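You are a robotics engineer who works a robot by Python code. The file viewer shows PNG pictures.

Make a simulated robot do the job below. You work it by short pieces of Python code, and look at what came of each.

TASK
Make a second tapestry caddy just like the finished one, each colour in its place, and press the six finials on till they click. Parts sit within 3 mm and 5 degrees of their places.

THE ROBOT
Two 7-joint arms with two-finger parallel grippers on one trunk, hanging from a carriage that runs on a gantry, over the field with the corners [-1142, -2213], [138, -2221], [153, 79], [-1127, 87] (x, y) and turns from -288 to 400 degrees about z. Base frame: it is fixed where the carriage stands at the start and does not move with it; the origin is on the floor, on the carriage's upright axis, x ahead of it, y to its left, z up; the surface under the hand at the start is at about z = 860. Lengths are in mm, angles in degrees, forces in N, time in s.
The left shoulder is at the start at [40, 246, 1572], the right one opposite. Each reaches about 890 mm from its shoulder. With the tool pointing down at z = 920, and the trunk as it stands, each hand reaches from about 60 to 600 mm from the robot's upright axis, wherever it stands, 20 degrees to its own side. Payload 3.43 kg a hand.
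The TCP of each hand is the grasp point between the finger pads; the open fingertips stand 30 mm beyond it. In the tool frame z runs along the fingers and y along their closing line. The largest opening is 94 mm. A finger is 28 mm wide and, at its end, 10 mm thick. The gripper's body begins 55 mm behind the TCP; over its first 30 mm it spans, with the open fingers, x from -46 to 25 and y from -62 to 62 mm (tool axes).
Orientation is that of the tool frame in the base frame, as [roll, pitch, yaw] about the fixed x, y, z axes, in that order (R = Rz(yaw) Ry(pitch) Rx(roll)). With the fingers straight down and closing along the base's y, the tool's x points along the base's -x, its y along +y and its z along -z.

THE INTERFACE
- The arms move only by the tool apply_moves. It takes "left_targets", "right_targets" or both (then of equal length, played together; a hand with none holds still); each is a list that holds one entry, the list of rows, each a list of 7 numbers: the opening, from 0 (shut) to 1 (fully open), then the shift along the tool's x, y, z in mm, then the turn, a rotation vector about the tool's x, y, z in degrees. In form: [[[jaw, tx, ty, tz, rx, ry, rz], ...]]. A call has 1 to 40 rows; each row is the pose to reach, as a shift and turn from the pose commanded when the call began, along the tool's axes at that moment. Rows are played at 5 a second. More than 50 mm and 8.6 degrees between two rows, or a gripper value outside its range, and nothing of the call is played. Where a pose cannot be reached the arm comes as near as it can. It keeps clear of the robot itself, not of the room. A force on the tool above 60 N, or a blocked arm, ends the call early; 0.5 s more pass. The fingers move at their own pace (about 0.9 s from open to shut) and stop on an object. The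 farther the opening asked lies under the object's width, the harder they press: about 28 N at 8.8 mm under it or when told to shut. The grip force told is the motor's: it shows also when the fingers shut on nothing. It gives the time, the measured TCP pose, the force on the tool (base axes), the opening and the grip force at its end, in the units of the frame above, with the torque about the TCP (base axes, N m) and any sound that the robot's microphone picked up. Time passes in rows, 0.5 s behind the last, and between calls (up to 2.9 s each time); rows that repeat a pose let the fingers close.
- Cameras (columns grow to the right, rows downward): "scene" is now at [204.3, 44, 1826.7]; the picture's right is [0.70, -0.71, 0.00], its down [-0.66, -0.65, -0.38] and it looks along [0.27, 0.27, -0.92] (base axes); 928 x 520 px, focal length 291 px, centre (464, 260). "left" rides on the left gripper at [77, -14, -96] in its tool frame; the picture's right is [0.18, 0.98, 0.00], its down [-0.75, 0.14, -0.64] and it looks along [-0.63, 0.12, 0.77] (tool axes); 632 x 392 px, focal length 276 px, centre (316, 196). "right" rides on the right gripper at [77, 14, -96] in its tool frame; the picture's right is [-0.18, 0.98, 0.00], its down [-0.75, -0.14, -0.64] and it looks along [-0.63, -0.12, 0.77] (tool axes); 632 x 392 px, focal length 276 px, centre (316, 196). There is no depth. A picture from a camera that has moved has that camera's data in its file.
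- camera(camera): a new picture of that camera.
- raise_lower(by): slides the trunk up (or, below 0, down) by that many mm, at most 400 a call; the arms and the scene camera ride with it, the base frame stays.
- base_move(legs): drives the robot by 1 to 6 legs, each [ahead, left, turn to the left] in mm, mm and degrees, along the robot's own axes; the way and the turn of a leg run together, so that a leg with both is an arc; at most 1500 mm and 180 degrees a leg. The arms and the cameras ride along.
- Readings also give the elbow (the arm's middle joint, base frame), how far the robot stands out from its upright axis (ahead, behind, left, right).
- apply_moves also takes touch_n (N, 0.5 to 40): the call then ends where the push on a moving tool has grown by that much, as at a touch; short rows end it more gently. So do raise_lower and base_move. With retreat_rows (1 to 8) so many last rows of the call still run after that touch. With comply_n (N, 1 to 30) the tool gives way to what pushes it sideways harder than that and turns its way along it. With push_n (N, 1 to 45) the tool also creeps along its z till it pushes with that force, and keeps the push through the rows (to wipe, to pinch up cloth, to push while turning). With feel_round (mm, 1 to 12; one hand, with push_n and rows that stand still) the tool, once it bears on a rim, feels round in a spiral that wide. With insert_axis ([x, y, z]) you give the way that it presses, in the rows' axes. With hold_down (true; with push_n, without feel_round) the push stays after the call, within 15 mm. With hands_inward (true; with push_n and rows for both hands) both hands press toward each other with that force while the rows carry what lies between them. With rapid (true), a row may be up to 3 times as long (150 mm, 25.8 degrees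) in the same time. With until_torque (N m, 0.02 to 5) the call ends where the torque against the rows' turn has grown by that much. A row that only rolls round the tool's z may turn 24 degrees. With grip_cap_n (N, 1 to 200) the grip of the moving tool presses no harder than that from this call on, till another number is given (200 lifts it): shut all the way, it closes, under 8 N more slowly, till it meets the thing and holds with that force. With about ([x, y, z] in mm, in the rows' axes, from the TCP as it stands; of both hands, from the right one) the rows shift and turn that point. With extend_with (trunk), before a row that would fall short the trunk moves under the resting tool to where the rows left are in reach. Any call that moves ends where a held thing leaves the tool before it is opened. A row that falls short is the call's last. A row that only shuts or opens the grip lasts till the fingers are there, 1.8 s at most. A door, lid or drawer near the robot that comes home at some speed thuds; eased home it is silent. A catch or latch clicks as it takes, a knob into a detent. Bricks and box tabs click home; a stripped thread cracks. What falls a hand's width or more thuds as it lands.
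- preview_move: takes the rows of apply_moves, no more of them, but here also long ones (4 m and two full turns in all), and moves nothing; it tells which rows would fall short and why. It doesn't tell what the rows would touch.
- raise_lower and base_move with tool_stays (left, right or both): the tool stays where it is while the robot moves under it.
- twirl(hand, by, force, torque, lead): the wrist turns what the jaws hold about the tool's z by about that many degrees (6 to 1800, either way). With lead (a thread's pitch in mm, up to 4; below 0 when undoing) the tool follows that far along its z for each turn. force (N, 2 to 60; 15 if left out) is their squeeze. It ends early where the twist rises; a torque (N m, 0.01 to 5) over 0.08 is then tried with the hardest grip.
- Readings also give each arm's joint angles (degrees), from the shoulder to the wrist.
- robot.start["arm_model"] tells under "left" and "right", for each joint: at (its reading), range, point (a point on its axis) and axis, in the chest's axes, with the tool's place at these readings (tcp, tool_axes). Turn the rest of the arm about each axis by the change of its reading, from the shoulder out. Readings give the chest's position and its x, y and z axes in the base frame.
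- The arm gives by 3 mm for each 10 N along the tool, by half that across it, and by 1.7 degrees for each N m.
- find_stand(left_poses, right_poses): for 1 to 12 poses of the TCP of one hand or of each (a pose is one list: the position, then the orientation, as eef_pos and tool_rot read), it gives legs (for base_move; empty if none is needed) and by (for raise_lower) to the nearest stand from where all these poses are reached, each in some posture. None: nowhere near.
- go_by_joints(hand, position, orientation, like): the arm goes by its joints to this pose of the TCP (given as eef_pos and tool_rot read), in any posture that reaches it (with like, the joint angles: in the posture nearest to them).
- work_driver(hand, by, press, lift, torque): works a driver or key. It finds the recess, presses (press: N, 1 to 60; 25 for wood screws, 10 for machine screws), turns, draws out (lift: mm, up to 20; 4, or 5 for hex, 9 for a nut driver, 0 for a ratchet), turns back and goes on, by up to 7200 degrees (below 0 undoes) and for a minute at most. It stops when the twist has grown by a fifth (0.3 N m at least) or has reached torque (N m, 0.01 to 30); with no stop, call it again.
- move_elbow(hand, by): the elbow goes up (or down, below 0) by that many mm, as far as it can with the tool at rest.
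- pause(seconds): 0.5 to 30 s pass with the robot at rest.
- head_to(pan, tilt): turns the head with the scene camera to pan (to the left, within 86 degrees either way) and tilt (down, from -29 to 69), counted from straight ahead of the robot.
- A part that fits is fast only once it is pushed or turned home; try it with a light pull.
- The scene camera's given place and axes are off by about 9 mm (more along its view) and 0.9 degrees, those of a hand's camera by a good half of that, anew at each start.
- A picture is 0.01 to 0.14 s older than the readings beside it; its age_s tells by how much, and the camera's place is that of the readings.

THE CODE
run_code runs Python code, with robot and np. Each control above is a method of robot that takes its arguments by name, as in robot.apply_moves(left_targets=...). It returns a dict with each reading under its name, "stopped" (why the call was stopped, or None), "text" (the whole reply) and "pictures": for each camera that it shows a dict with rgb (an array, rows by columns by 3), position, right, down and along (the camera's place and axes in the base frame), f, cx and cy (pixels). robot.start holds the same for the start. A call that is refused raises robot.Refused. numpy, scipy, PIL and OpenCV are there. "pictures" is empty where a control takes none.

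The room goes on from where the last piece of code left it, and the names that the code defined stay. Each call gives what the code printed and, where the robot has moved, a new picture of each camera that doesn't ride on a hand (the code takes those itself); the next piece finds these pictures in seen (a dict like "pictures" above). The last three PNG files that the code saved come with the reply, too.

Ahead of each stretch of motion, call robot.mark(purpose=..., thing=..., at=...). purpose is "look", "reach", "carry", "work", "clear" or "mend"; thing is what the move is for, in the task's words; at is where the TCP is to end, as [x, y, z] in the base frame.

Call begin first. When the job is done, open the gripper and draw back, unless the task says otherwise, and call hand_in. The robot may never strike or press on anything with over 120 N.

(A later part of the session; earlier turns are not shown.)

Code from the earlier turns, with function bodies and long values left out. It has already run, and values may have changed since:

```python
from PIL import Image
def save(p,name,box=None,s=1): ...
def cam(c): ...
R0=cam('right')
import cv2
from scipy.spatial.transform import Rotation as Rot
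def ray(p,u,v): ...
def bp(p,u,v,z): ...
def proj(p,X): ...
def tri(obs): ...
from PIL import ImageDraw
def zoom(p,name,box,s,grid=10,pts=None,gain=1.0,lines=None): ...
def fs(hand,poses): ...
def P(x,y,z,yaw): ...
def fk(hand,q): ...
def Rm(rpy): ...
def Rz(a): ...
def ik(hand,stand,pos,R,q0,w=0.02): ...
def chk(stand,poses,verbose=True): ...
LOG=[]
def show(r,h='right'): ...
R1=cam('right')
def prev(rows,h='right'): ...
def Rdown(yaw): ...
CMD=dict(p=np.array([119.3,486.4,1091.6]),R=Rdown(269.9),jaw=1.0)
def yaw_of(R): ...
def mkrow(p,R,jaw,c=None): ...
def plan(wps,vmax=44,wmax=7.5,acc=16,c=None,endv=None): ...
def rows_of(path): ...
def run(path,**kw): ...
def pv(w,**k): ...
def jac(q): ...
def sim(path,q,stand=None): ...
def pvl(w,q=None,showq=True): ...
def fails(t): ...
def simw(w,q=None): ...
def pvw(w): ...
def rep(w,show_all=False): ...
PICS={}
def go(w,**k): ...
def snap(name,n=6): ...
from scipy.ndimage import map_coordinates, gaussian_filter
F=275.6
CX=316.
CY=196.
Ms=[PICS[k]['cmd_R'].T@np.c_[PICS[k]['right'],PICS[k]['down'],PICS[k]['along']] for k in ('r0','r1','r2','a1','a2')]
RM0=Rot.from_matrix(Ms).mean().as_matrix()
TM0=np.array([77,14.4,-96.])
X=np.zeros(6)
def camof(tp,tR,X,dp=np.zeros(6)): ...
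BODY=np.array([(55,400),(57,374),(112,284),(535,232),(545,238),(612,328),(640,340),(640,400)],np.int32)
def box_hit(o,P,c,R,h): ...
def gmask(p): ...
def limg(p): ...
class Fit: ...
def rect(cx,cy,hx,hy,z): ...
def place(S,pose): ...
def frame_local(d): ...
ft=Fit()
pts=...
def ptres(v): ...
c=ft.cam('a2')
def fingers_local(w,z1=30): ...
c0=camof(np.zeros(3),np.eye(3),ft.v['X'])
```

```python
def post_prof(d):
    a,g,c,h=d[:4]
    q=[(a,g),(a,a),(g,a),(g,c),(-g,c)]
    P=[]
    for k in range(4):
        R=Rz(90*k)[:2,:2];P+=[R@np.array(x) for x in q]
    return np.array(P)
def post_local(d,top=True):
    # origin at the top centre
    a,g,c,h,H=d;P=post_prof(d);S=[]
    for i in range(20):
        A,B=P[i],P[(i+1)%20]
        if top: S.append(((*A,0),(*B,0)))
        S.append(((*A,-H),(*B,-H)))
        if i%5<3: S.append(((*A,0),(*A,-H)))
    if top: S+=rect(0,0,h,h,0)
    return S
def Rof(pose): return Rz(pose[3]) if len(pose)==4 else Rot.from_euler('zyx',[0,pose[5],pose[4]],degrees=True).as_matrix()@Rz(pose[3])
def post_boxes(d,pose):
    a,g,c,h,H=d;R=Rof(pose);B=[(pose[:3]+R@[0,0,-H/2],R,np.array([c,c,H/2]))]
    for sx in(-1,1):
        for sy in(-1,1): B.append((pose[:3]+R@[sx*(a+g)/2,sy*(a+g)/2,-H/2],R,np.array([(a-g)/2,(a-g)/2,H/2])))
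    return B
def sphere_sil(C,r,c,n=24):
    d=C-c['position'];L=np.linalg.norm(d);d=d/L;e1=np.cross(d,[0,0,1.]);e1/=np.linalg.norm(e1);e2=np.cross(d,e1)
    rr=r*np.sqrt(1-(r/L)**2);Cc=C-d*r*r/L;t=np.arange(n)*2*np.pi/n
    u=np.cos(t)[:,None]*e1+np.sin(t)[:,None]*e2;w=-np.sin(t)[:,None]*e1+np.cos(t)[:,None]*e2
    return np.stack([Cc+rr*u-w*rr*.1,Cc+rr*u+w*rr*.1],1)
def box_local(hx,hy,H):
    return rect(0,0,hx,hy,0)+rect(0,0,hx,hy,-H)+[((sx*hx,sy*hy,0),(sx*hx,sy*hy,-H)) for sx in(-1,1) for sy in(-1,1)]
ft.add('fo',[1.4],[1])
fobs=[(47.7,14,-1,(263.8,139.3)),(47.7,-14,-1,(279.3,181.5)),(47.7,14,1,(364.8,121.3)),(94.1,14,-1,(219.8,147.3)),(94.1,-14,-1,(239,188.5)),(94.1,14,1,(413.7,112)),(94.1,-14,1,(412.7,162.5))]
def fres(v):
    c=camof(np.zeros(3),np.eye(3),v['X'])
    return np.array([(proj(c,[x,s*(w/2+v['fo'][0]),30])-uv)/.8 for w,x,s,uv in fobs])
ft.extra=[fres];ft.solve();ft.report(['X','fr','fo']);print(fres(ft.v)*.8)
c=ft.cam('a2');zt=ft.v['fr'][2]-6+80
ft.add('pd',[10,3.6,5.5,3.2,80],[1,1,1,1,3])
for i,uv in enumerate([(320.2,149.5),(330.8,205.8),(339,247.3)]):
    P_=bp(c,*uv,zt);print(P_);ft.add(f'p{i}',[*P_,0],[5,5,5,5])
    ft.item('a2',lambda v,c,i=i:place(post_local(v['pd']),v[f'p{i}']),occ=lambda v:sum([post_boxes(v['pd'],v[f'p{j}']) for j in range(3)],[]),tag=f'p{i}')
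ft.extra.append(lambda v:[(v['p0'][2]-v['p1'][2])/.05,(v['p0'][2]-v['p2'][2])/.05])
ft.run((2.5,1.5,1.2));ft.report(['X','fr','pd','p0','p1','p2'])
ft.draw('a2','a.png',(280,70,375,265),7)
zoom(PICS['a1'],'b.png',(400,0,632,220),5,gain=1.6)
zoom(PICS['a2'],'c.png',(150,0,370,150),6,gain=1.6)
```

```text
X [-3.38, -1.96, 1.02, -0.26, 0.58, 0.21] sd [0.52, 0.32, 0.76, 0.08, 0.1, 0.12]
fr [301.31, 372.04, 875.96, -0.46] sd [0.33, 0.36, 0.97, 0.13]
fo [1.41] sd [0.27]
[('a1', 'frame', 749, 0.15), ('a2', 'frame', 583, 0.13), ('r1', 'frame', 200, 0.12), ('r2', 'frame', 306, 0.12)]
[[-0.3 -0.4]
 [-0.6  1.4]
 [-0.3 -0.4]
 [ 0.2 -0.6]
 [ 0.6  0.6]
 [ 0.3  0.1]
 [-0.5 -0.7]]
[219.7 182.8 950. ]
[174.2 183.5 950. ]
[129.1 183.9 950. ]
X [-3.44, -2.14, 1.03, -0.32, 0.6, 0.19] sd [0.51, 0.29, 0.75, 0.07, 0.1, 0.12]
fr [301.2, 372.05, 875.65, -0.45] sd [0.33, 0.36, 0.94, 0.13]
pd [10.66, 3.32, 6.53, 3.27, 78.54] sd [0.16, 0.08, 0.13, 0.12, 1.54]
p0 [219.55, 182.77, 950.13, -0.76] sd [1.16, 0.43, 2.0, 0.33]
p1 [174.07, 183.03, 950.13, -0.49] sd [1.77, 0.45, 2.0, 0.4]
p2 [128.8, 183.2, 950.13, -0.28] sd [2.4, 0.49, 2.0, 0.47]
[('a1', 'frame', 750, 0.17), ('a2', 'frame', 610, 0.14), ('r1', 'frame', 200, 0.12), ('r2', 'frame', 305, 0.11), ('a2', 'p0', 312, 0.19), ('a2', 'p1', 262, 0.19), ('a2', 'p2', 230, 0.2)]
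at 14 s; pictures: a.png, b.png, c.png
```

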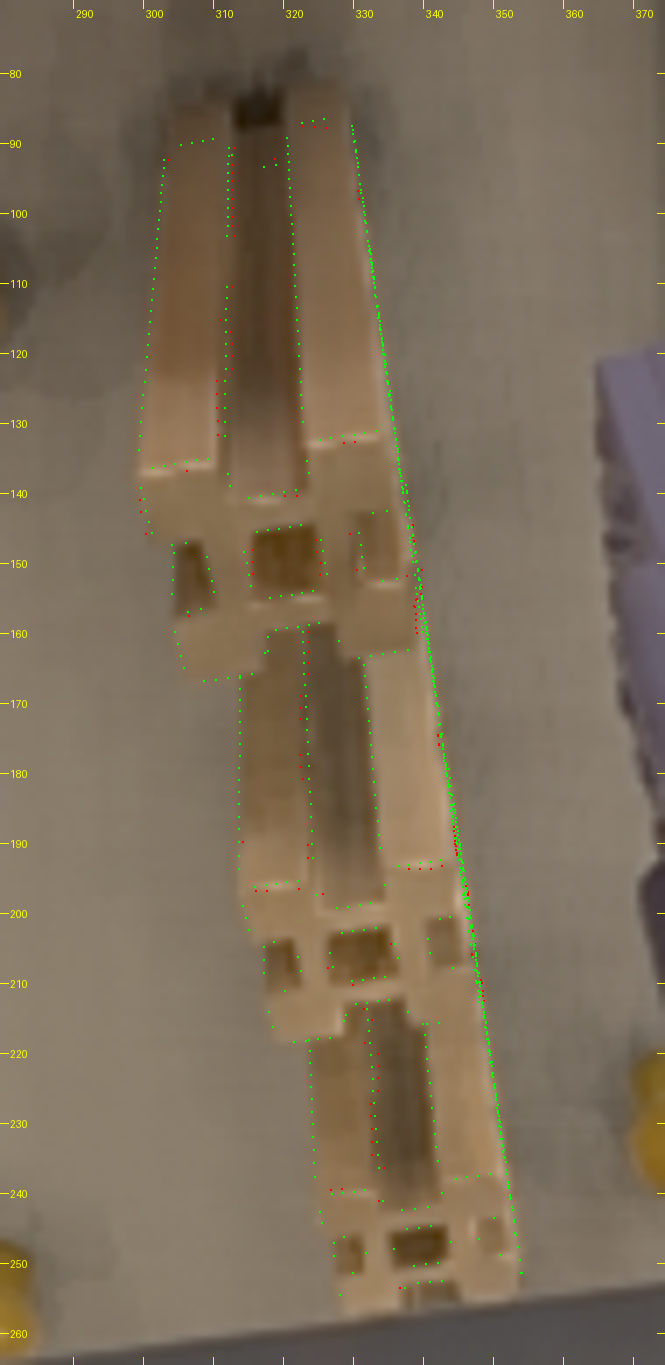

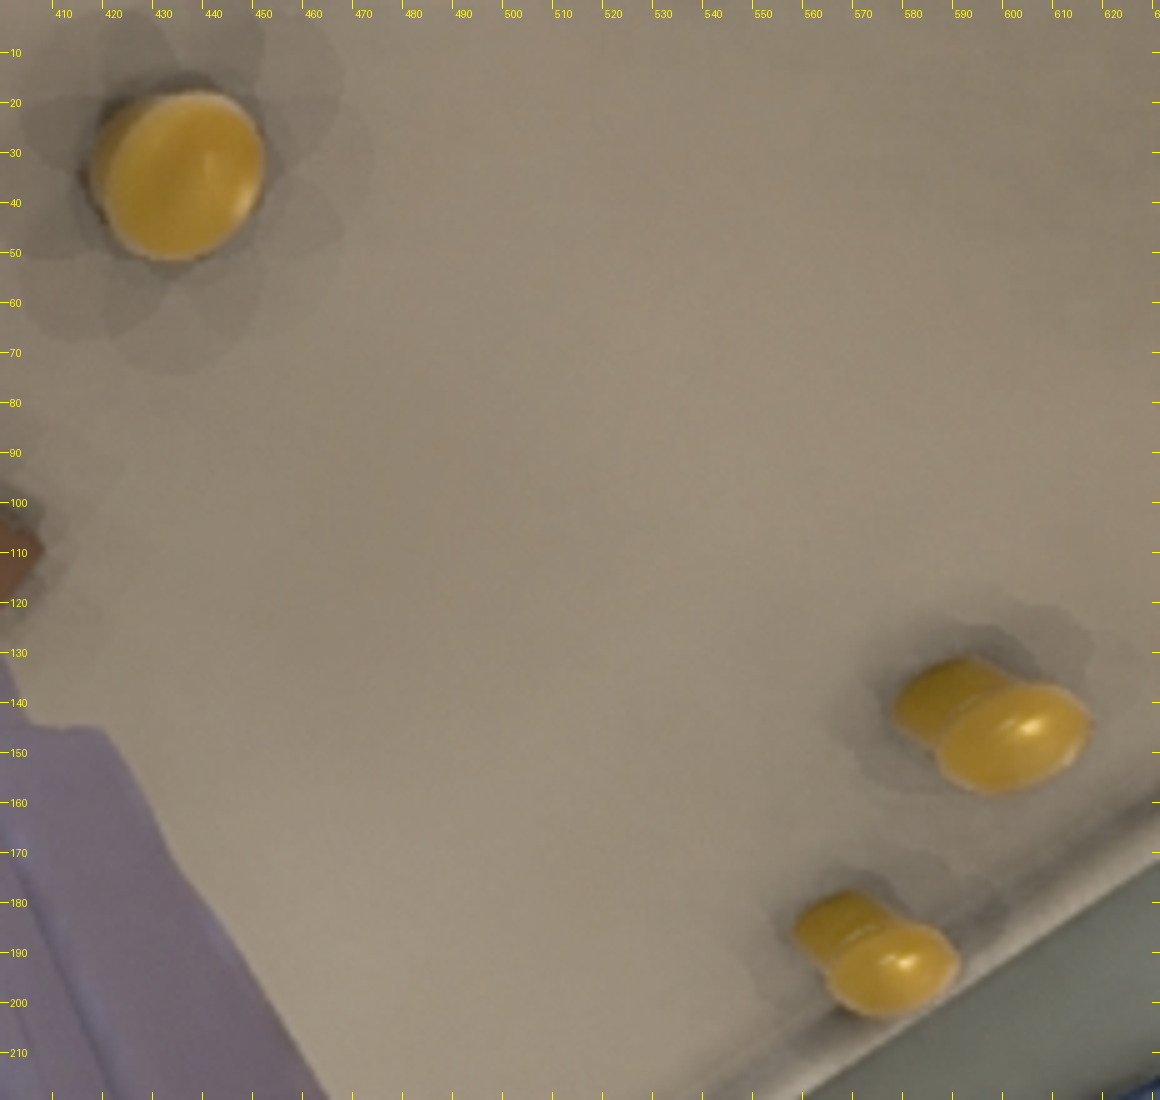

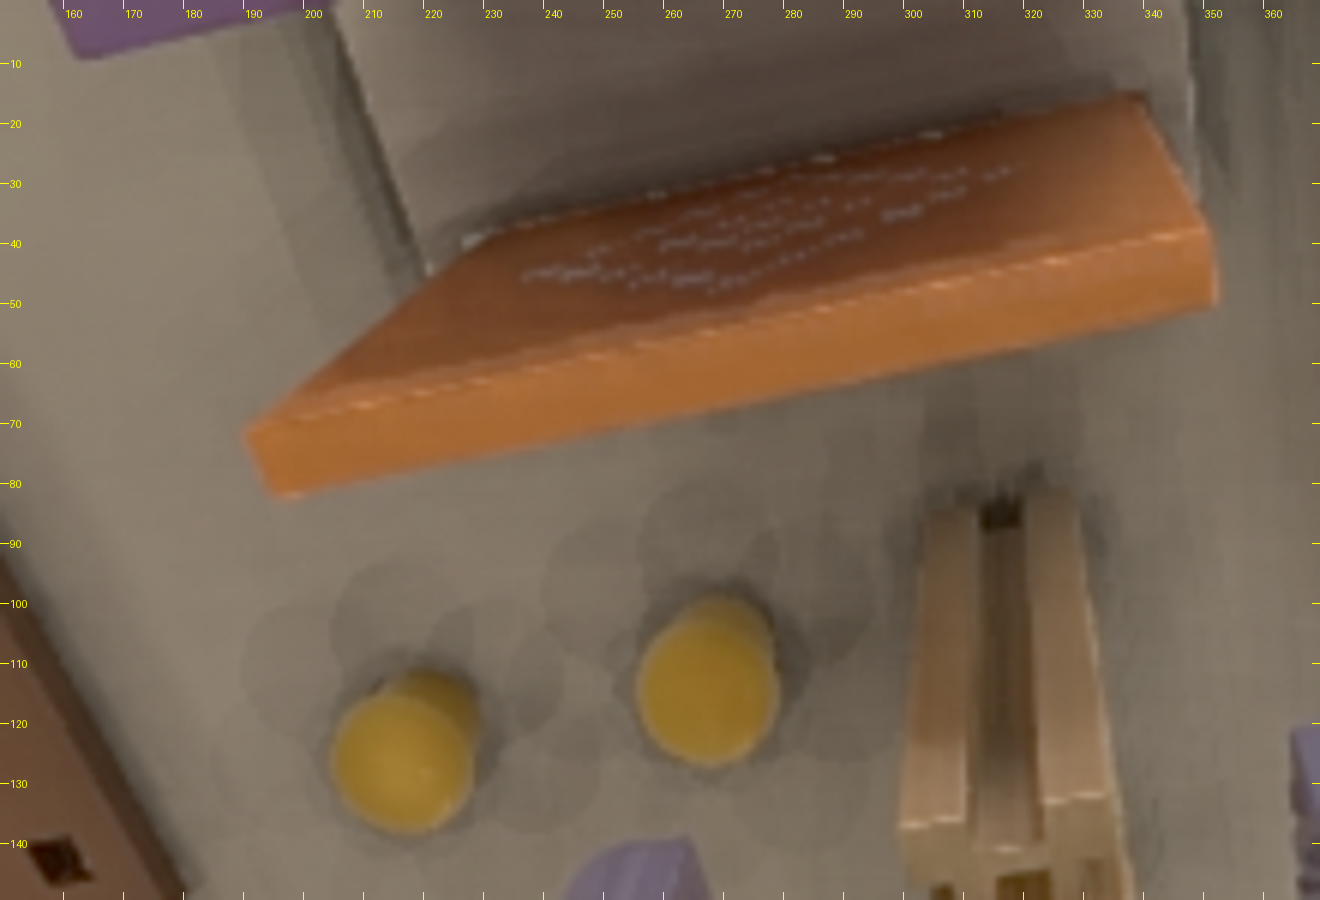

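```python
ft.add('fth',[6],[1.5])
def frame_bottom(v):
    d=v['fd'];t=v['fth'][0];ox,oy,wx0,wx1,wy=d[3:8]
    return place([((-ox,-oy,-t),(ox,-oy,-t)),((-wx1,wy,-t),(-wx0,wy,-t))],v['fr'])
def frame_boxes(v,key='fr',pose=None):
    d=v['fd'];t=v['fth'][0];ox,oy,wx0,wx1,wy=d[3:8];pose=v[key] if pose is None else pose;R=Rof(pose)
    L=[((0,s*(oy+wy)/2),(ox,(oy-wy)/2)) for s in(-1,1)]+[((s*(ox+wx1)/2,0),((ox-wx1)/2,oy)) for s in(-1,1)]+[((0,0),(wx0,oy))]
    return [(pose[:3]+R@[*c,-t/2],R,np.array([*h,t/2])) for c,h in L]
ft.item('a2',lambda v,c:frame_bottom(v),occ=frame_boxes,tag='fb')
ft.add('pd',[10,3.15,6.1,3.1,86],[1,1,1,1,5])
c=ft.cam('a2')
for i,uv in enumerate([(320.2,149.5),(330.8,205.8),(339,247.3)]): ft.add(f'p{i}',[*bp(c,*uv,955.5),-.5],[5,5,5,5])
ft.extra.append(lambda v:[(v['p0'][2]-v['pd'][4]-(v['fr'][2]-v['fth'][0]))/.1])
ft.add('fin',[9,890],[1,8])
fob={'f0':[('a1',(436.5,34.7)),('a2',(216.5,126.7))],'f1':[('a2',(267.3,114.7))],'f3':[('a1',(602,147))],'f4':[('a1',(578,193.5))]}
Pz=tri([(ft.cam(k),*uv) for k,uv in fob['f0']]);print(Pz);ft.v['fin'][1]=Pz[0][2]
for n,ob in fob.items():
    ft.add(n,bp(ft.cam(ob[0][0]),*ob[0][1],Pz[0][2])[:2],[5,5])
    for k,uv in ob:
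        ft.item(k,lambda v,c,n=n:sphere_sil(np.r_[v[n],v['fin'][1]],v['fin'][0],c),tag=n);ft.items[-1]['end']=0
print([bp(c,u,v,z) for u,v,z in [(190,71.5,950),(350,38,950),(352.5,50,950),(195.5,82.5,950)]],[bp(c,u,v,z) for u,v,z in [(229,39,885),(339.5,15,885)]])
ft.run((2.5,1.5,1.2));ft.report(['X','fr','fth','pd','p0','p1','p2','fin','f0','f1','f3','f4'])
ft.draw('a2','a.png',(190,70,375,265),6)
ft.draw('a1','b.png',(400,0,632,220),4)
```

```text
(array([219.6, 267.7, 884.5]), [array([0., 0.]), array([-0., -0.])])
[array([275.2, 238.3, 950. ]), array([274.7, 158.8, 950. ]), array([269.5, 158.2, 950. ]), array([269.8, 238. , 950. ])] [array([277.4, 233.3, 885. ]), array([276.8, 158.7, 885. ])]
X [-3.4, -2.19, 0.99, -0.34, 0.59, 0.19] sd [0.49, 0.28, 0.71, 0.06, 0.1, 0.11]
fr [301.18, 372.04, 875.61, -0.44] sd [0.32, 0.35, 0.89, 0.12]
fth [7.49] sd [0.13]
pd [10.2, 3.17, 6.29, 3.13, 88.25] sd [0.06, 0.06, 0.1, 0.11, 0.6]
p0 [223.08, 182.25, 956.37, -0.83] sd [0.56, 0.4, 0.94, 0.33]
p1 [179.49, 182.51, 956.37, -0.49] sd [0.73, 0.42, 0.94, 0.39]
p2 [136.15, 182.7, 956.37, -0.28] sd [0.95, 0.46, 0.94, 0.48]
fin [9.3, 883.14] sd [0.05, 1.0]
f0 [219.04, 268.09] sd [0.43, 0.37]
f1 [220.78, 224.22] sd [0.5, 0.42]
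f3 [41.06, 267.32] sd [0.93, 0.63]
f4 [7.68, 306.65] sd [1.04, 0.71]
[('a1', 'frame', 752, 0.18), ('a2', 'frame', 612, 0.14), ('r1', 'frame', 200, 0.12), ('r2', 'frame', 305, 0.11), ('a2', 'p0', 337, 0.16), ('a2', 'p1', 281, 0.2), ('a2', 'p2', 249, 0.23), ('a2', 'fb', 223, 0.1), ('a1', 'f0', 43, 0.11), ('a2', 'f0', 24, 0.17), ('a2', 'f1', 24, 0.16), ('a1', 'f3', 26, 0.23), ('a1', 'f4', 22, 0.18)]
at 14 s; pictures: a.png, b.png
```

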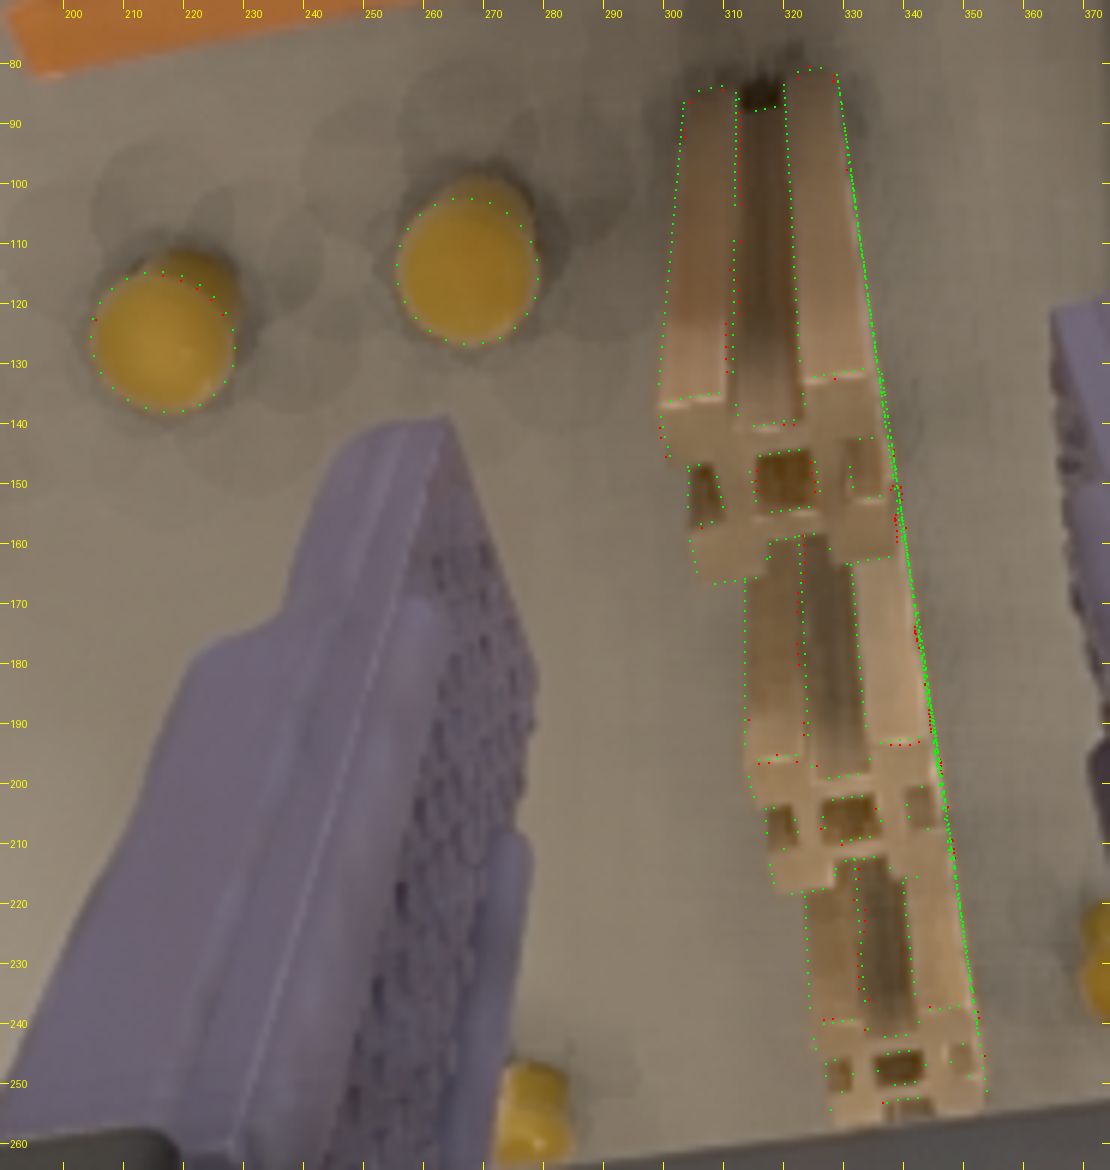

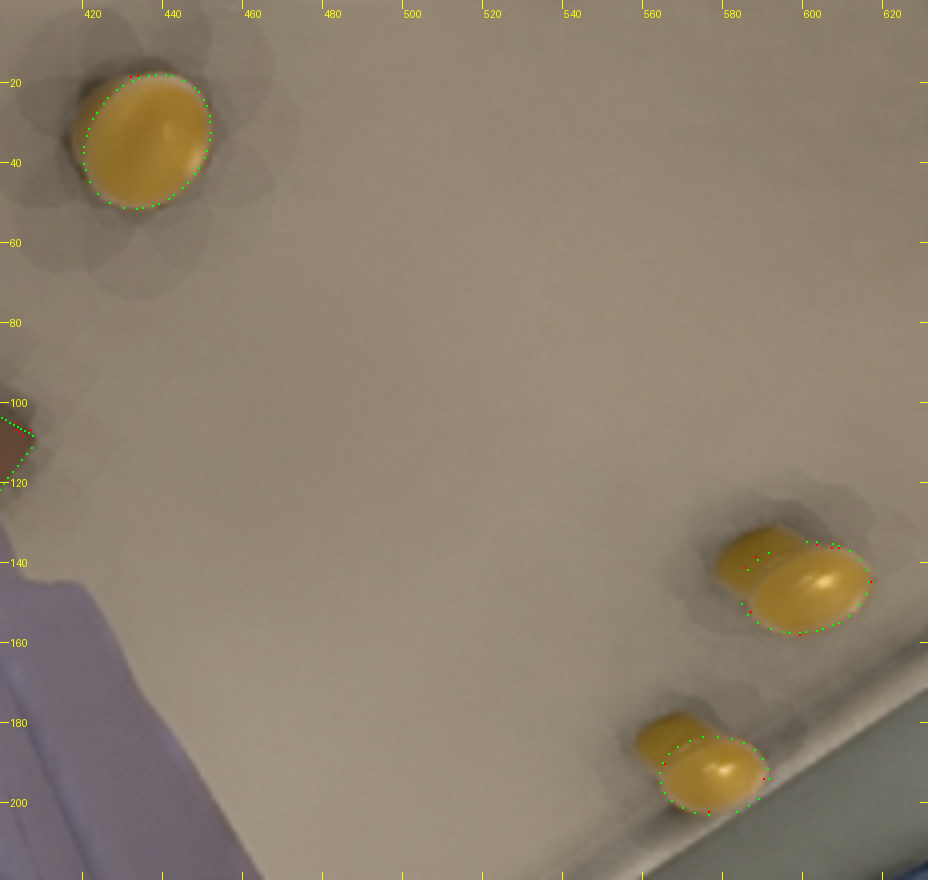

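```python
X=ft.v['X'].copy()
def hold(jaw,n=3,**kw): return run([(CMD['p'].copy(),CMD['R'],jaw)]*n,**kw)
robot.mark(purpose='reach',thing='the first post',at=[223,182.3,948])
go([((223.5,182.3,975),-.5,.4),((223,182.3,948),-.5,.36)])
p=snap('g0')
for i in range(3): ft.item('g0',lambda v,c,i=i:place(post_local(v['pd']),v[f'p{i}']),occ=lambda v:sum([post_boxes(v['pd'],v[f'p{j}']) for j in range(3)],[]),tag=f'p{i}')
ft.item('g0',lambda v,c:place(frame_local(v['fd']),v['fr']),tag='frame')
for n in ('f0','f1'):
    ft.item('g0',lambda v,c,n=n:sphere_sil(np.r_[v[n],v['fin'][1]],v['fin'][0],c),tag=n);ft.items[-1]['end']=0
ft.run((2.5,1.5,1.2));ft.report(['X','fr','fth','pd','p0','p1','p2','fin','f0','f1','dp_g0','dp_a2','dp_a1'])
ft.draw('g0','a.png',(160,40,420,280),5);save(p,'b.png',None,2)
```

```text
t 15.5 stop None pos [224.3, 182.5, 947.2] rot [-180.0, -0.1, -0.1] F [0.1, -0.7, -0.1] T [0.01, -0.04, 0.01] w 34.6 gf 0.1
   q [-19.7, 24.9, -48.9, 118.6, -6.6, -87.3, -29.9] elbow [514.4, -21.5, 1184.2] chest [148.5, 24.8, 1491.9]
   cmd [223.  182.3 948. ] -0.5 meas-cmd [ 1.3  0.2 -0.8] rows 4
   TEXT ["right joints allow a turn about the tool's z of: [260.0, -200.0]"]
X [-3.74, -2.26, 1.18, -0.32, 0.68, 0.11] sd [0.45, 0.24, 0.68, 0.05, 0.08, 0.11]
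fr [301.39, 372.12, 875.21, -0.41] sd [0.29, 0.31, 0.85, 0.11]
fth [7.48] sd [0.13]
pd [9.96, 3.4, 5.98, 3.16, 89.35] sd [0.04, 0.04, 0.07, 0.08, 0.35]
p0 [223.71, 181.99, 957.07, -0.31] sd [0.48, 0.31, 0.81, 0.22]
p1 [180.57, 182.53, 957.07, -1.04] sd [0.59, 0.34, 0.81, 0.32]
p2 [137.93, 182.44, 957.07, 0.13] sd [0.72, 0.38, 0.81, 0.4]
fin [9.28, 883.11] sd [0.05, 0.91]
f0 [219.32, 268.03] sd [0.39, 0.32]
f1 [221.25, 224.01] sd [0.45, 0.33]
dp_g0 [-0.29, 0.12, 0.36, 0.0, -0.01, 0.14] sd [0.27, 0.27, 0.26, 0.04, 0.05, 0.04]
dp_a2 [0.38, -0.38, -0.48, -0.05, -0.01, -0.11] sd [0.27, 0.26, 0.25, 0.04, 0.05, 0.04]
dp_a1 [-0.2, 0.24, 0.12, 0.02, -0.03, -0.0] sd [0.26, 0.29, 0.26, 0.05, 0.05, 0.04]
[('a1', 'frame', 748, 0.17), ('a2', 'frame', 618, 0.14), ('r1', 'frame', 200, 0.12), ('r2', 'frame', 305, 0.13), ('a2', 'p0', 339, 0.32), ('a2', 'p1', 278, 0.36), ('a2', 'p2', 245, 0.27), ('a2', 'fb', 223, 0.11), ('a1', 'f0', 42, 0.11), ('a2', 'f0', 24, 0.27), ('a2', 'f1', 24, 0.15), ('a1', 'f3', 28, 0.3), ('a1', 'f4', 22, 0.17), ('g0', 'p0', 505, 0.41), ('g0', 'p1', 274, 0.43), ('g0', 'p2', 125, 0.26), ('g0', 'frame', 425, 0.14), ('g0', 'f0', 19, 0.43), ('g0', 'f1', 21, 0.13)]
at 16 s; pictures: scene, a.png, b.png
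```

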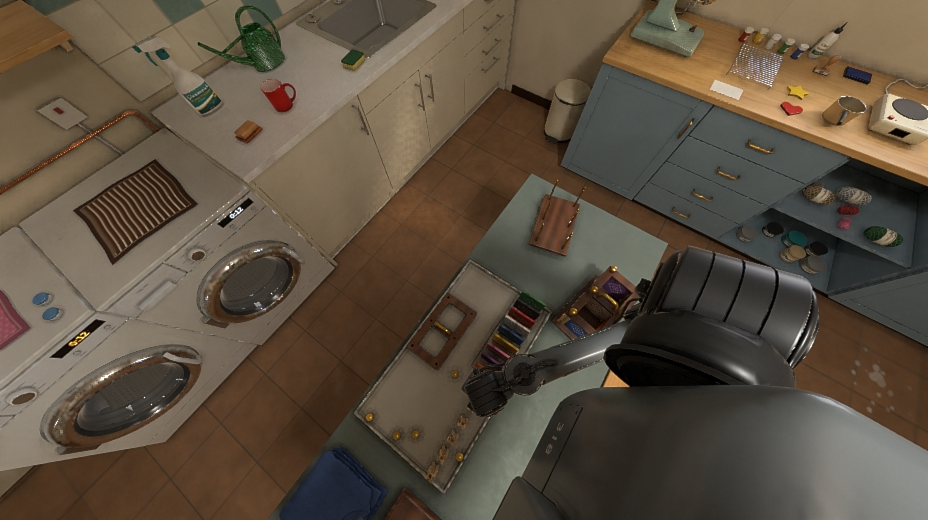

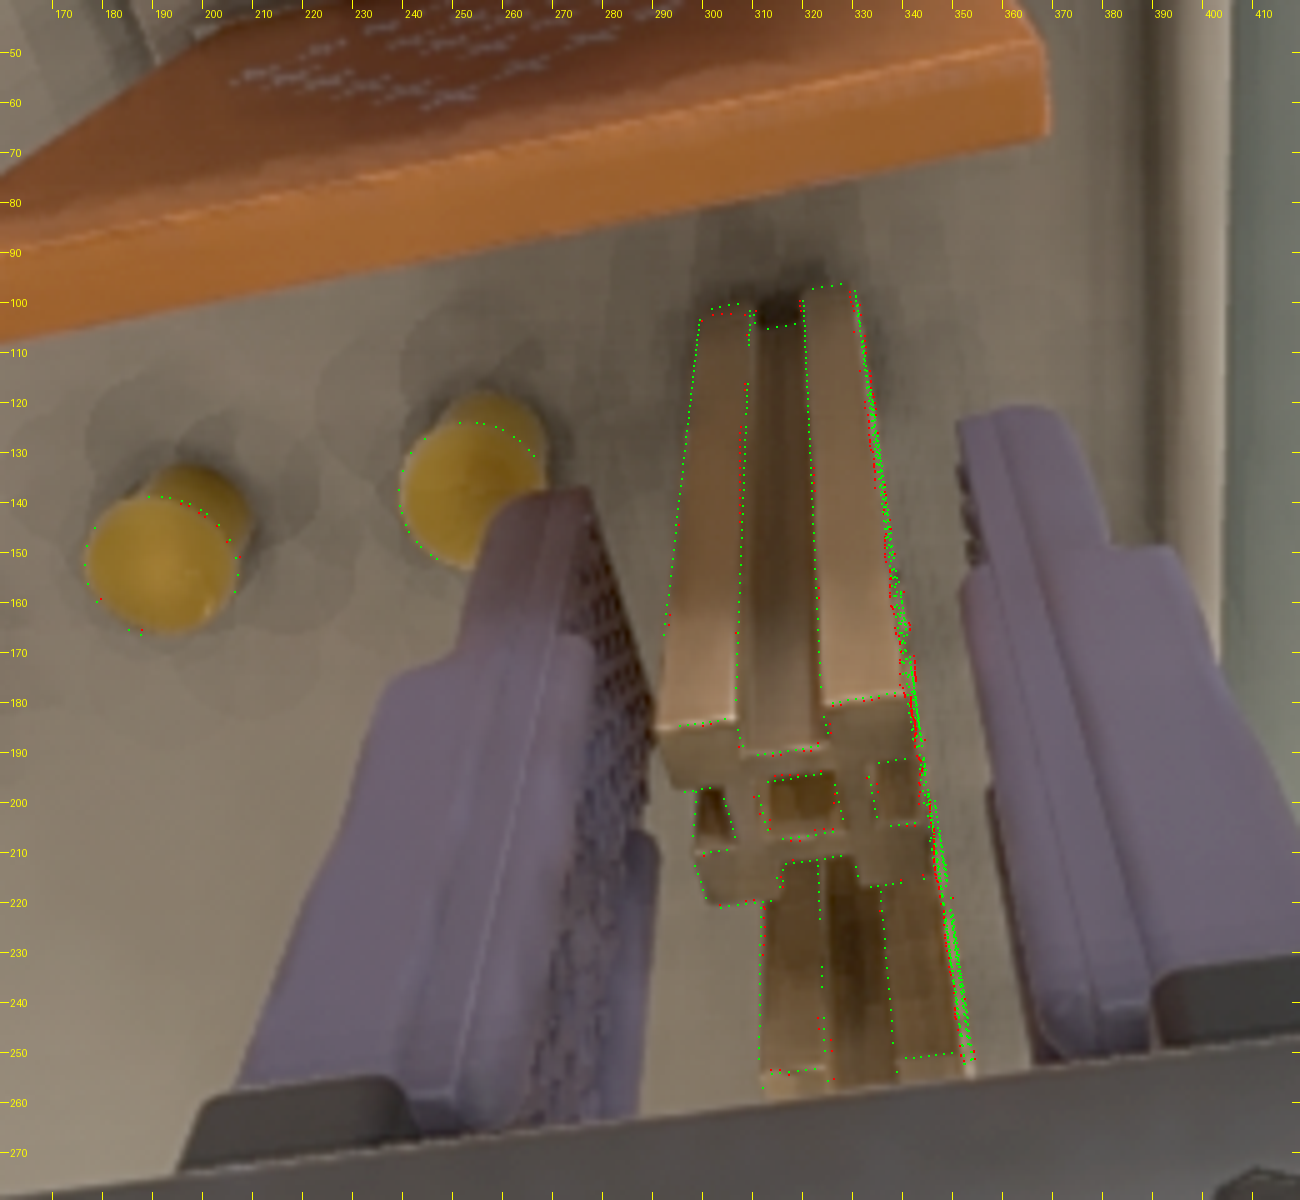

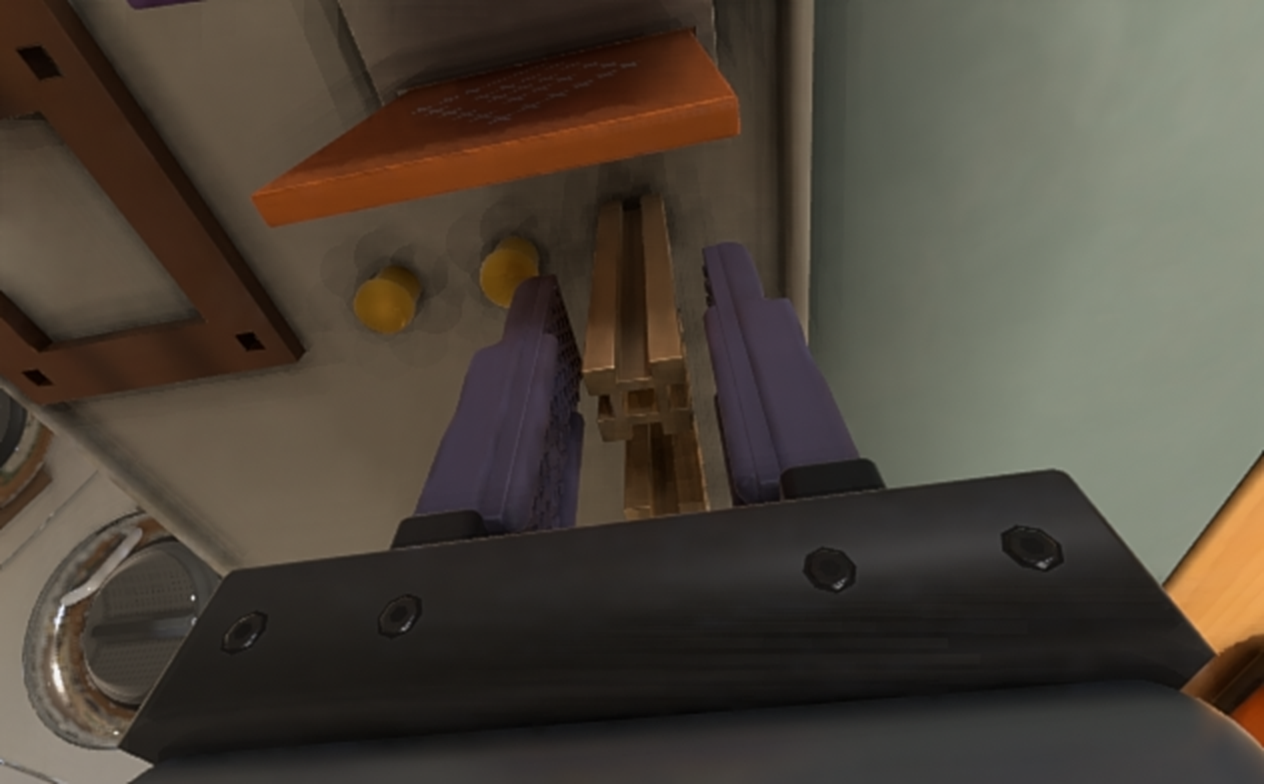

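```python
from scipy.spatial import cKDTree
def fuse(p):
    if 'cmd0_p' not in p: p['cmd0_p']=p['cmd_p'].copy();p['cmd0_R']=p['cmd_R'].copy()
    Rc=np.c_[p['right'],p['down'],p['along']]@RM0.T;u,_,vt=np.linalg.svd(Rc);Rc=u@vt
    R=Rot.from_matrix([p['cmd0_R'],Rm(p['rot']),Rc]).mean(weights=[.2,.45,.35]).as_matrix()
    p['cmd_R']=R;p['cmd_p']=.4*p['cmd0_p']+.33*p['tcp']+.27*(p['position']-R@TM0)
    return p['cmd_p']-p['cmd0_p'],np.degrees(Rot.from_matrix(Rm(p['rot'])@p['cmd0_R'].T).as_rotvec()),np.degrees(Rot.from_matrix(Rc@p['cmd0_R'].T).as_rotvec())
for k in PICS: print(k,[np.round(a,2).tolist() for a in fuse(PICS[k])])
_snap=snap
def snap(name,n=6):
    p=_snap(name,n);fuse(p);return p
_meas=Fit.measure
def measure2(s,rad=2.5,**kw):
    _meas(s,rad,**kw)
    for k in set(it['k'] for it in s.items):
        its=[it for it in s.items if it['k']==k and len(it['idx'])];c=s.cam(k)
        if not its: continue
        U=[];T=[];I=[]
        for n,it in enumerate(its):
            S=np.array(it['fn'](s.v,c))[it['idx']];a=proj(c,S[:,0]);b=proj(c,S[:,1]);t=b-a;t/=np.linalg.norm(t,axis=1)[:,None]
            U.append(a+t*((it['uv']-a)*t).sum(1)[:,None]);T.append(t);I.append(n*10000+it['idx']*(it.get('end',1)>0))
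        ln=[len(u) for u in U];U=np.concatenate(U);T=np.concatenate(T);I=np.concatenate(I)
        pr=cKDTree(U).query_pairs(2.4,output_type='ndarray');bad=np.zeros(len(U),bool)
        if len(pr):
            i,j=pr.T;d=U[j]-U[i];dn=np.abs(d[:,0]*T[i,1]-d[:,1]*T[i,0])
            m=(I[i]!=I[j])&(np.abs((T[i]*T[j]).sum(1))>.9)&(dn<2.2)&(dn>.25);bad[i[m]]=True;bad[j[m]]=True
        for it,b in zip(its,np.split(bad,np.cumsum(ln)[:-1])): it.update(idx=it['idx'][~b],uv=it['uv'][~b],wt=it['wt'][~b])
Fit.measure=measure2
def view(s,k,sp=.45,sr=.1):
    if 'dp_'+k not in s.v: s.add('dp_'+k,np.zeros(6),[sp]*3+[sr]*3)
Fit.view=view
for k in ('a1','a2','r1','r2','g0'): ft.add('dp_'+k,np.zeros(6),[.45]*3+[.1]*3)
ft.run((2.5,1.5,1.2));ft.report()
X=ft.v['X'].copy()
robot.mark(purpose='reach',thing='the first post',at=[223,182.3,948])
r=hold(0,1)
```

```text
r2 [[-0.05, -0.03, 0.2], [0.0, 0.1, 0.0], [0.03, -0.01, 0.07]]
a1 [[-0.05, 0.4, 0.12], [-0.02, -0.14, 0.1], [-0.1, -0.18, 0.17]]
a2 [[0.17, -0.48, -0.64], [0.0, -0.0, 0.0], [-0.04, 0.06, -0.21]]
r0 [[0.03, 0.05, -0.27], [0.1, 0.0, 0.05], [0.0, 0.0, -0.07]]
r1 [[0.4, -0.17, 0.17], [0.0, 0.1, -0.1], [0.11, 0.05, 0.05]]
g0 [[0.53, 0.62, -0.37], [-0.0, -0.1, 0.4], [0.01, -0.11, 0.37]]
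X [-3.48, -2.35, 1.05, -0.32, 0.62, 0.05] sd [0.47, 0.28, 0.71, 0.07, 0.09, 0.12]
fr [301.68, 372.47, 875.03, -0.27] sd [0.34, 0.35, 0.89, 0.12]
fd [90.04, 89.78, 3.65, 101.84, 56.92, 12.24, 80.06, 35.03] sd [0.19, 0.23, 0.04, 0.19, 0.12, 0.07, 0.16, 0.08]
dp_a1 [-0.11, 0.14, -0.33, 0.03, -0.02, -0.04] sd [0.3, 0.33, 0.29, 0.08, 0.07, 0.06]
dp_a2 [0.45, 0.04, 0.04, -0.02, -0.13, -0.07] sd [0.31, 0.29, 0.28, 0.06, 0.07, 0.06]
dp_r1 [0.08, 0.1, 0.06, 0.02, -0.03, 0.02] sd [0.39, 0.39, 0.42, 0.08, 0.07, 0.07]
dp_r2 [0.01, -0.08, -0.06, -0.01, 0.02, -0.01] sd [0.38, 0.38, 0.4, 0.09, 0.07, 0.07]
fo [1.37] sd [0.26]
pd [10.06, 3.02, 6.12, 2.93, 89.49] sd [0.05, 0.04, 0.07, 0.08, 0.37]
p0 [224.12, 182.07, 957.06, -1.1] sd [0.5, 0.34, 0.84, 0.24]
p1 [181.18, 182.26, 957.06, -0.97] sd [0.61, 0.37, 0.84, 0.47]
p2 [138.34, 182.29, 957.06, -0.39] sd [0.75, 0.41, 0.84, 0.52]
fth [7.46] sd [0.13]
fin [9.32, 882.32] sd [0.05, 0.94]
f0 [219.59, 268.13] sd [0.41, 0.34]
f1 [221.3, 224.37] sd [0.46, 0.35]
f3 [41.94, 266.86] sd [0.84, 0.62]
f4 [8.56, 306.04] sd [0.94, 0.71]
dp_g0 [-0.48, -0.18, 0.26, -0.06, 0.06, 0.09] sd [0.3, 0.3, 0.29, 0.06, 0.07, 0.06]
[('a1', 'frame', 748, 0.16), ('a2', 'frame', 615, 0.13), ('r1', 'frame', 200, 0.12), ('r2', 'frame', 304, 0.12), ('a2', 'p0', 287, 0.19), ('a2', 'p1', 124, 0.21), ('a2', 'p2', 141, 0.2), ('a2', 'fb', 223, 0.09), ('a1', 'f0', 43, 0.12), ('a2', 'f0', 24, 0.17), ('a2', 'f1', 24, 0.14), ('a1', 'f3', 28, 0.23), ('a1', 'f4', 22, 0.2), ('g0', 'p0', 397, 0.22), ('g0', 'p1', 68, 0.29), ('g0', 'p2', 2, 0.26), ('g0', 'frame', 573, 0.1), ('g0', 'f0', 25, 0.37), ('g0', 'f1', 22, 0.11)]
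t 16.7 stop None pos [224.5, 182.7, 947.3] rot [180.0, -0.1, -0.5] F [1.1, 0.2, 0.2] T [0.01, -0.04, 0.02] w 23.0 gf 28.3
   q [-19.6, 24.9, -49.0, 118.6, -6.4, -87.3, -29.6] elbow [516.3, -22.2, 1181.7] chest [148.6, 24.8, 1491.8]
   cmd [223.  182.3 948. ] -0.5 meas-cmd [ 1.5  0.4 -0.7] rows 1
   TEXT ["right joints allow a turn about the tool's z of: [260.0, -200.0]"]
at 17 s; pictures: scene
```

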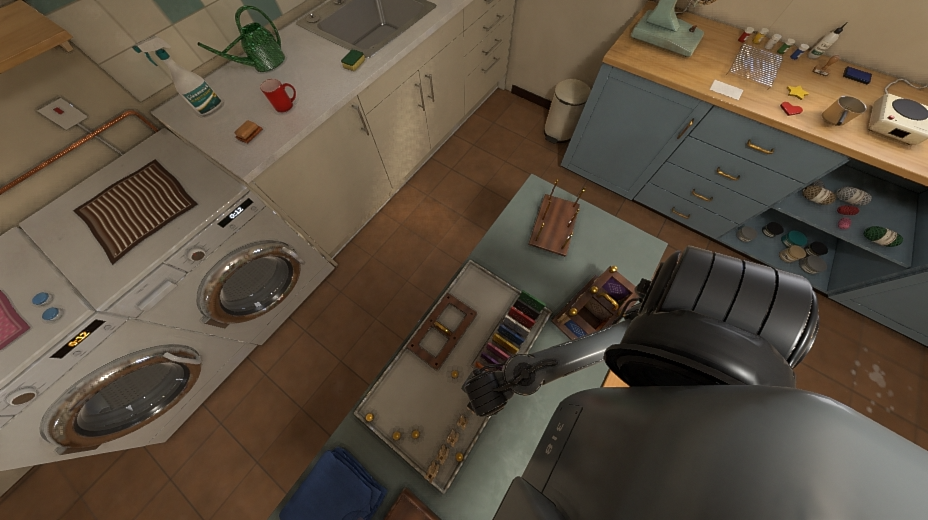

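```python
p=snap('g1');zoom(p,'a.png',(230,80,400,275),7,gain=1.7)
zoom(PICS['g0'],'b.png',(230,80,400,275),7,gain=1.7)
```

```text
at 17 s; pictures: a.png, b.png
```

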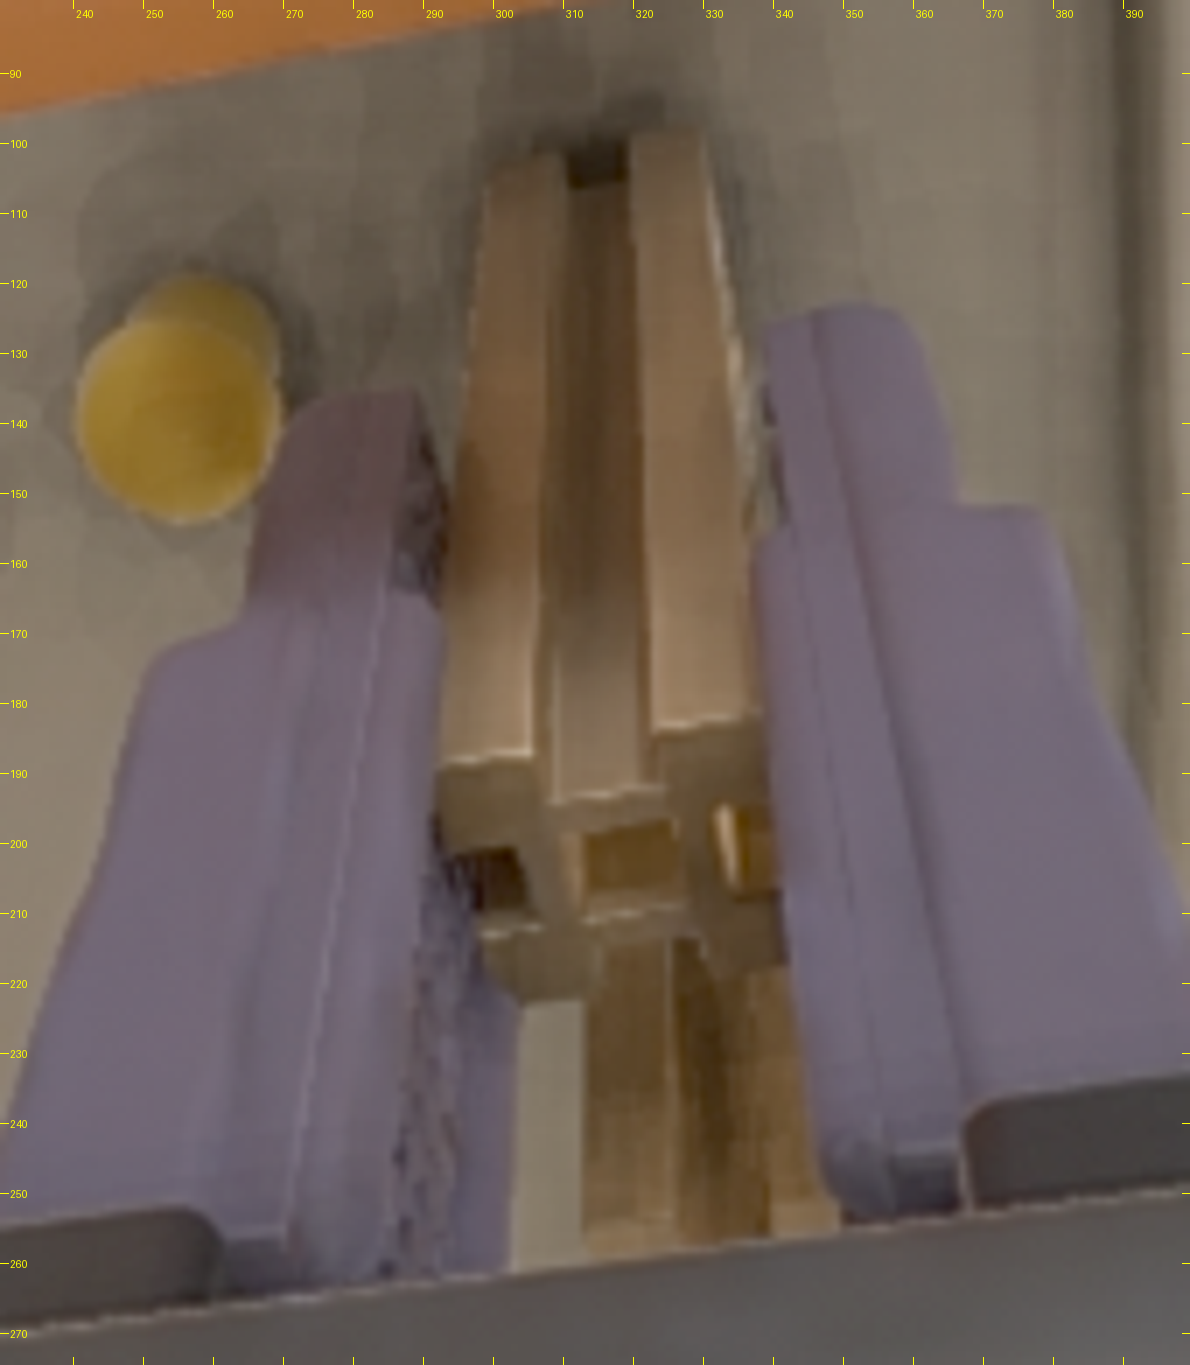

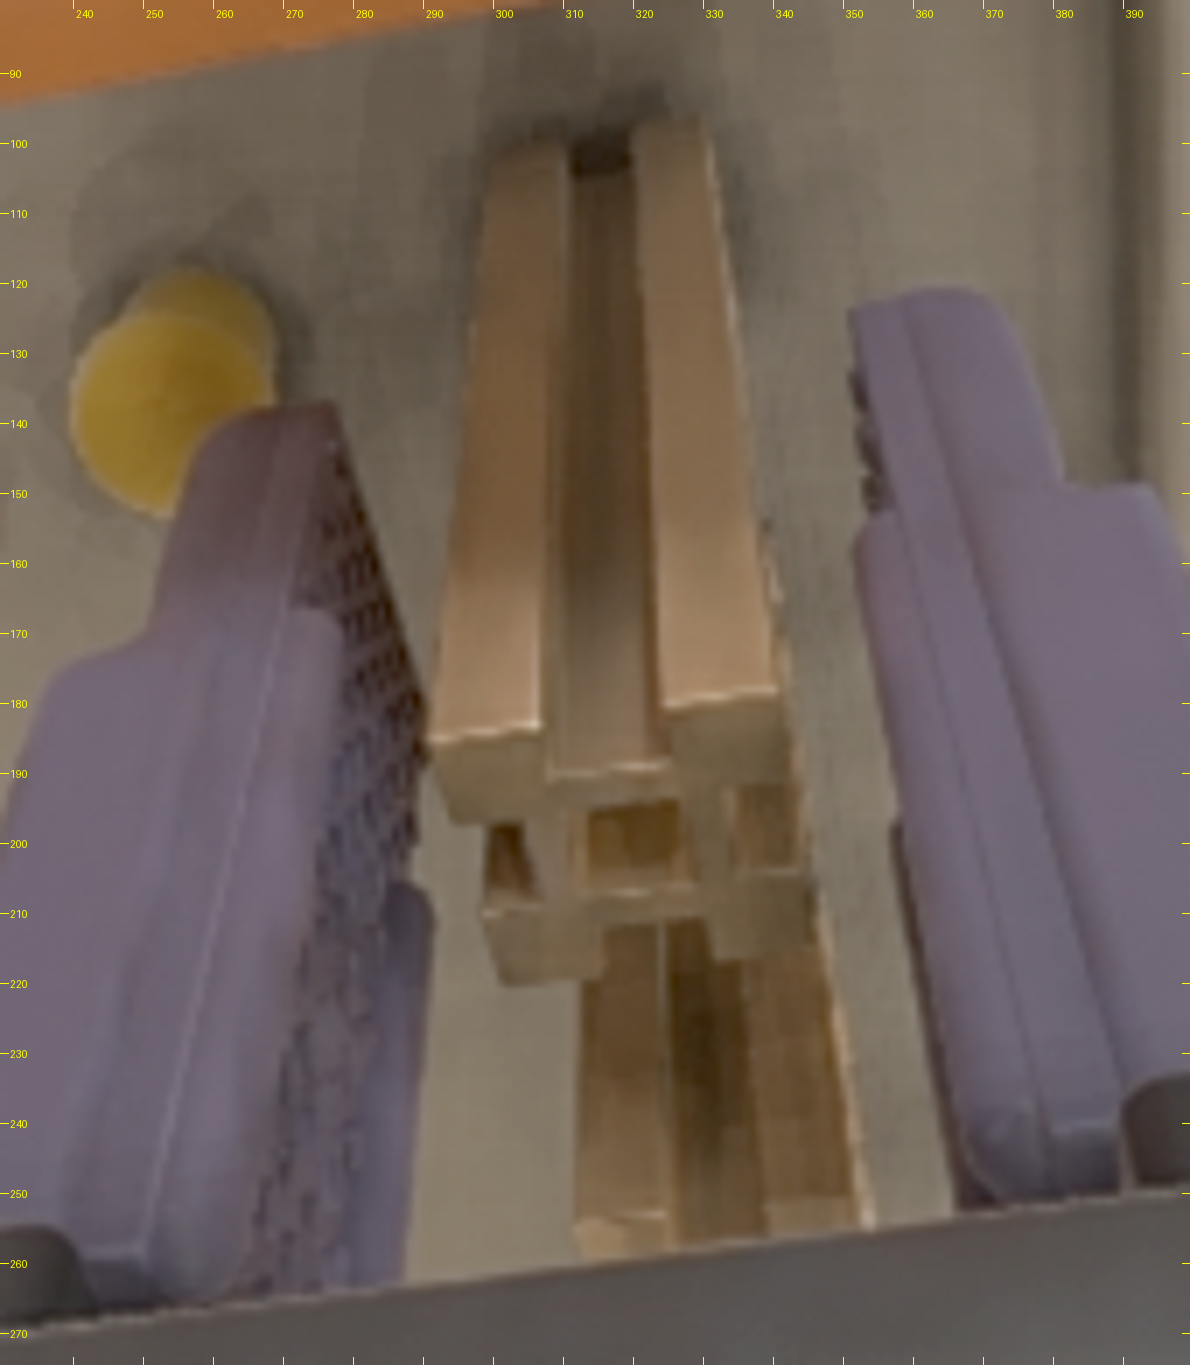

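```python
robot.mark(purpose='carry',thing='the first post',at=[897,331,955])
go([((223,184,980),-.5,0),((240,255,1005),-3,0),((330,320,1022),-15,0),((480,335,1052),-40,0),((620,310,1080),-65,0),((775,255,1085),-76,0)])
p=snap('b1');save(p,'a.png',None,2);zoom(p,'b.png',(150,0,430,270),5,gain=1.4)
```

```text
t 21.0 stop None pos [774.9, 255.3, 1085.2] rot [-179.8, -0.1, -76.1] F [-0.6, -0.2, 0.2] T [0.0, -0.01, 0.01] w 23.2 gf 28.5
   q [-1.4, 11.1, 55.6, 104.1, 18.6, -113.6, -87.1] elbow [486.5, 73.3, 1164.0] chest [148.4, 24.8, 1492.3]
   cmd [ 775.  255. 1085.] -76.0 meas-cmd [-0.1  0.3  0.2] rows 19
   TEXT ["right joints allow a turn about the tool's z of: [40.0, -110.0]"]
at 21 s; pictures: scene, a.png, b.png
```

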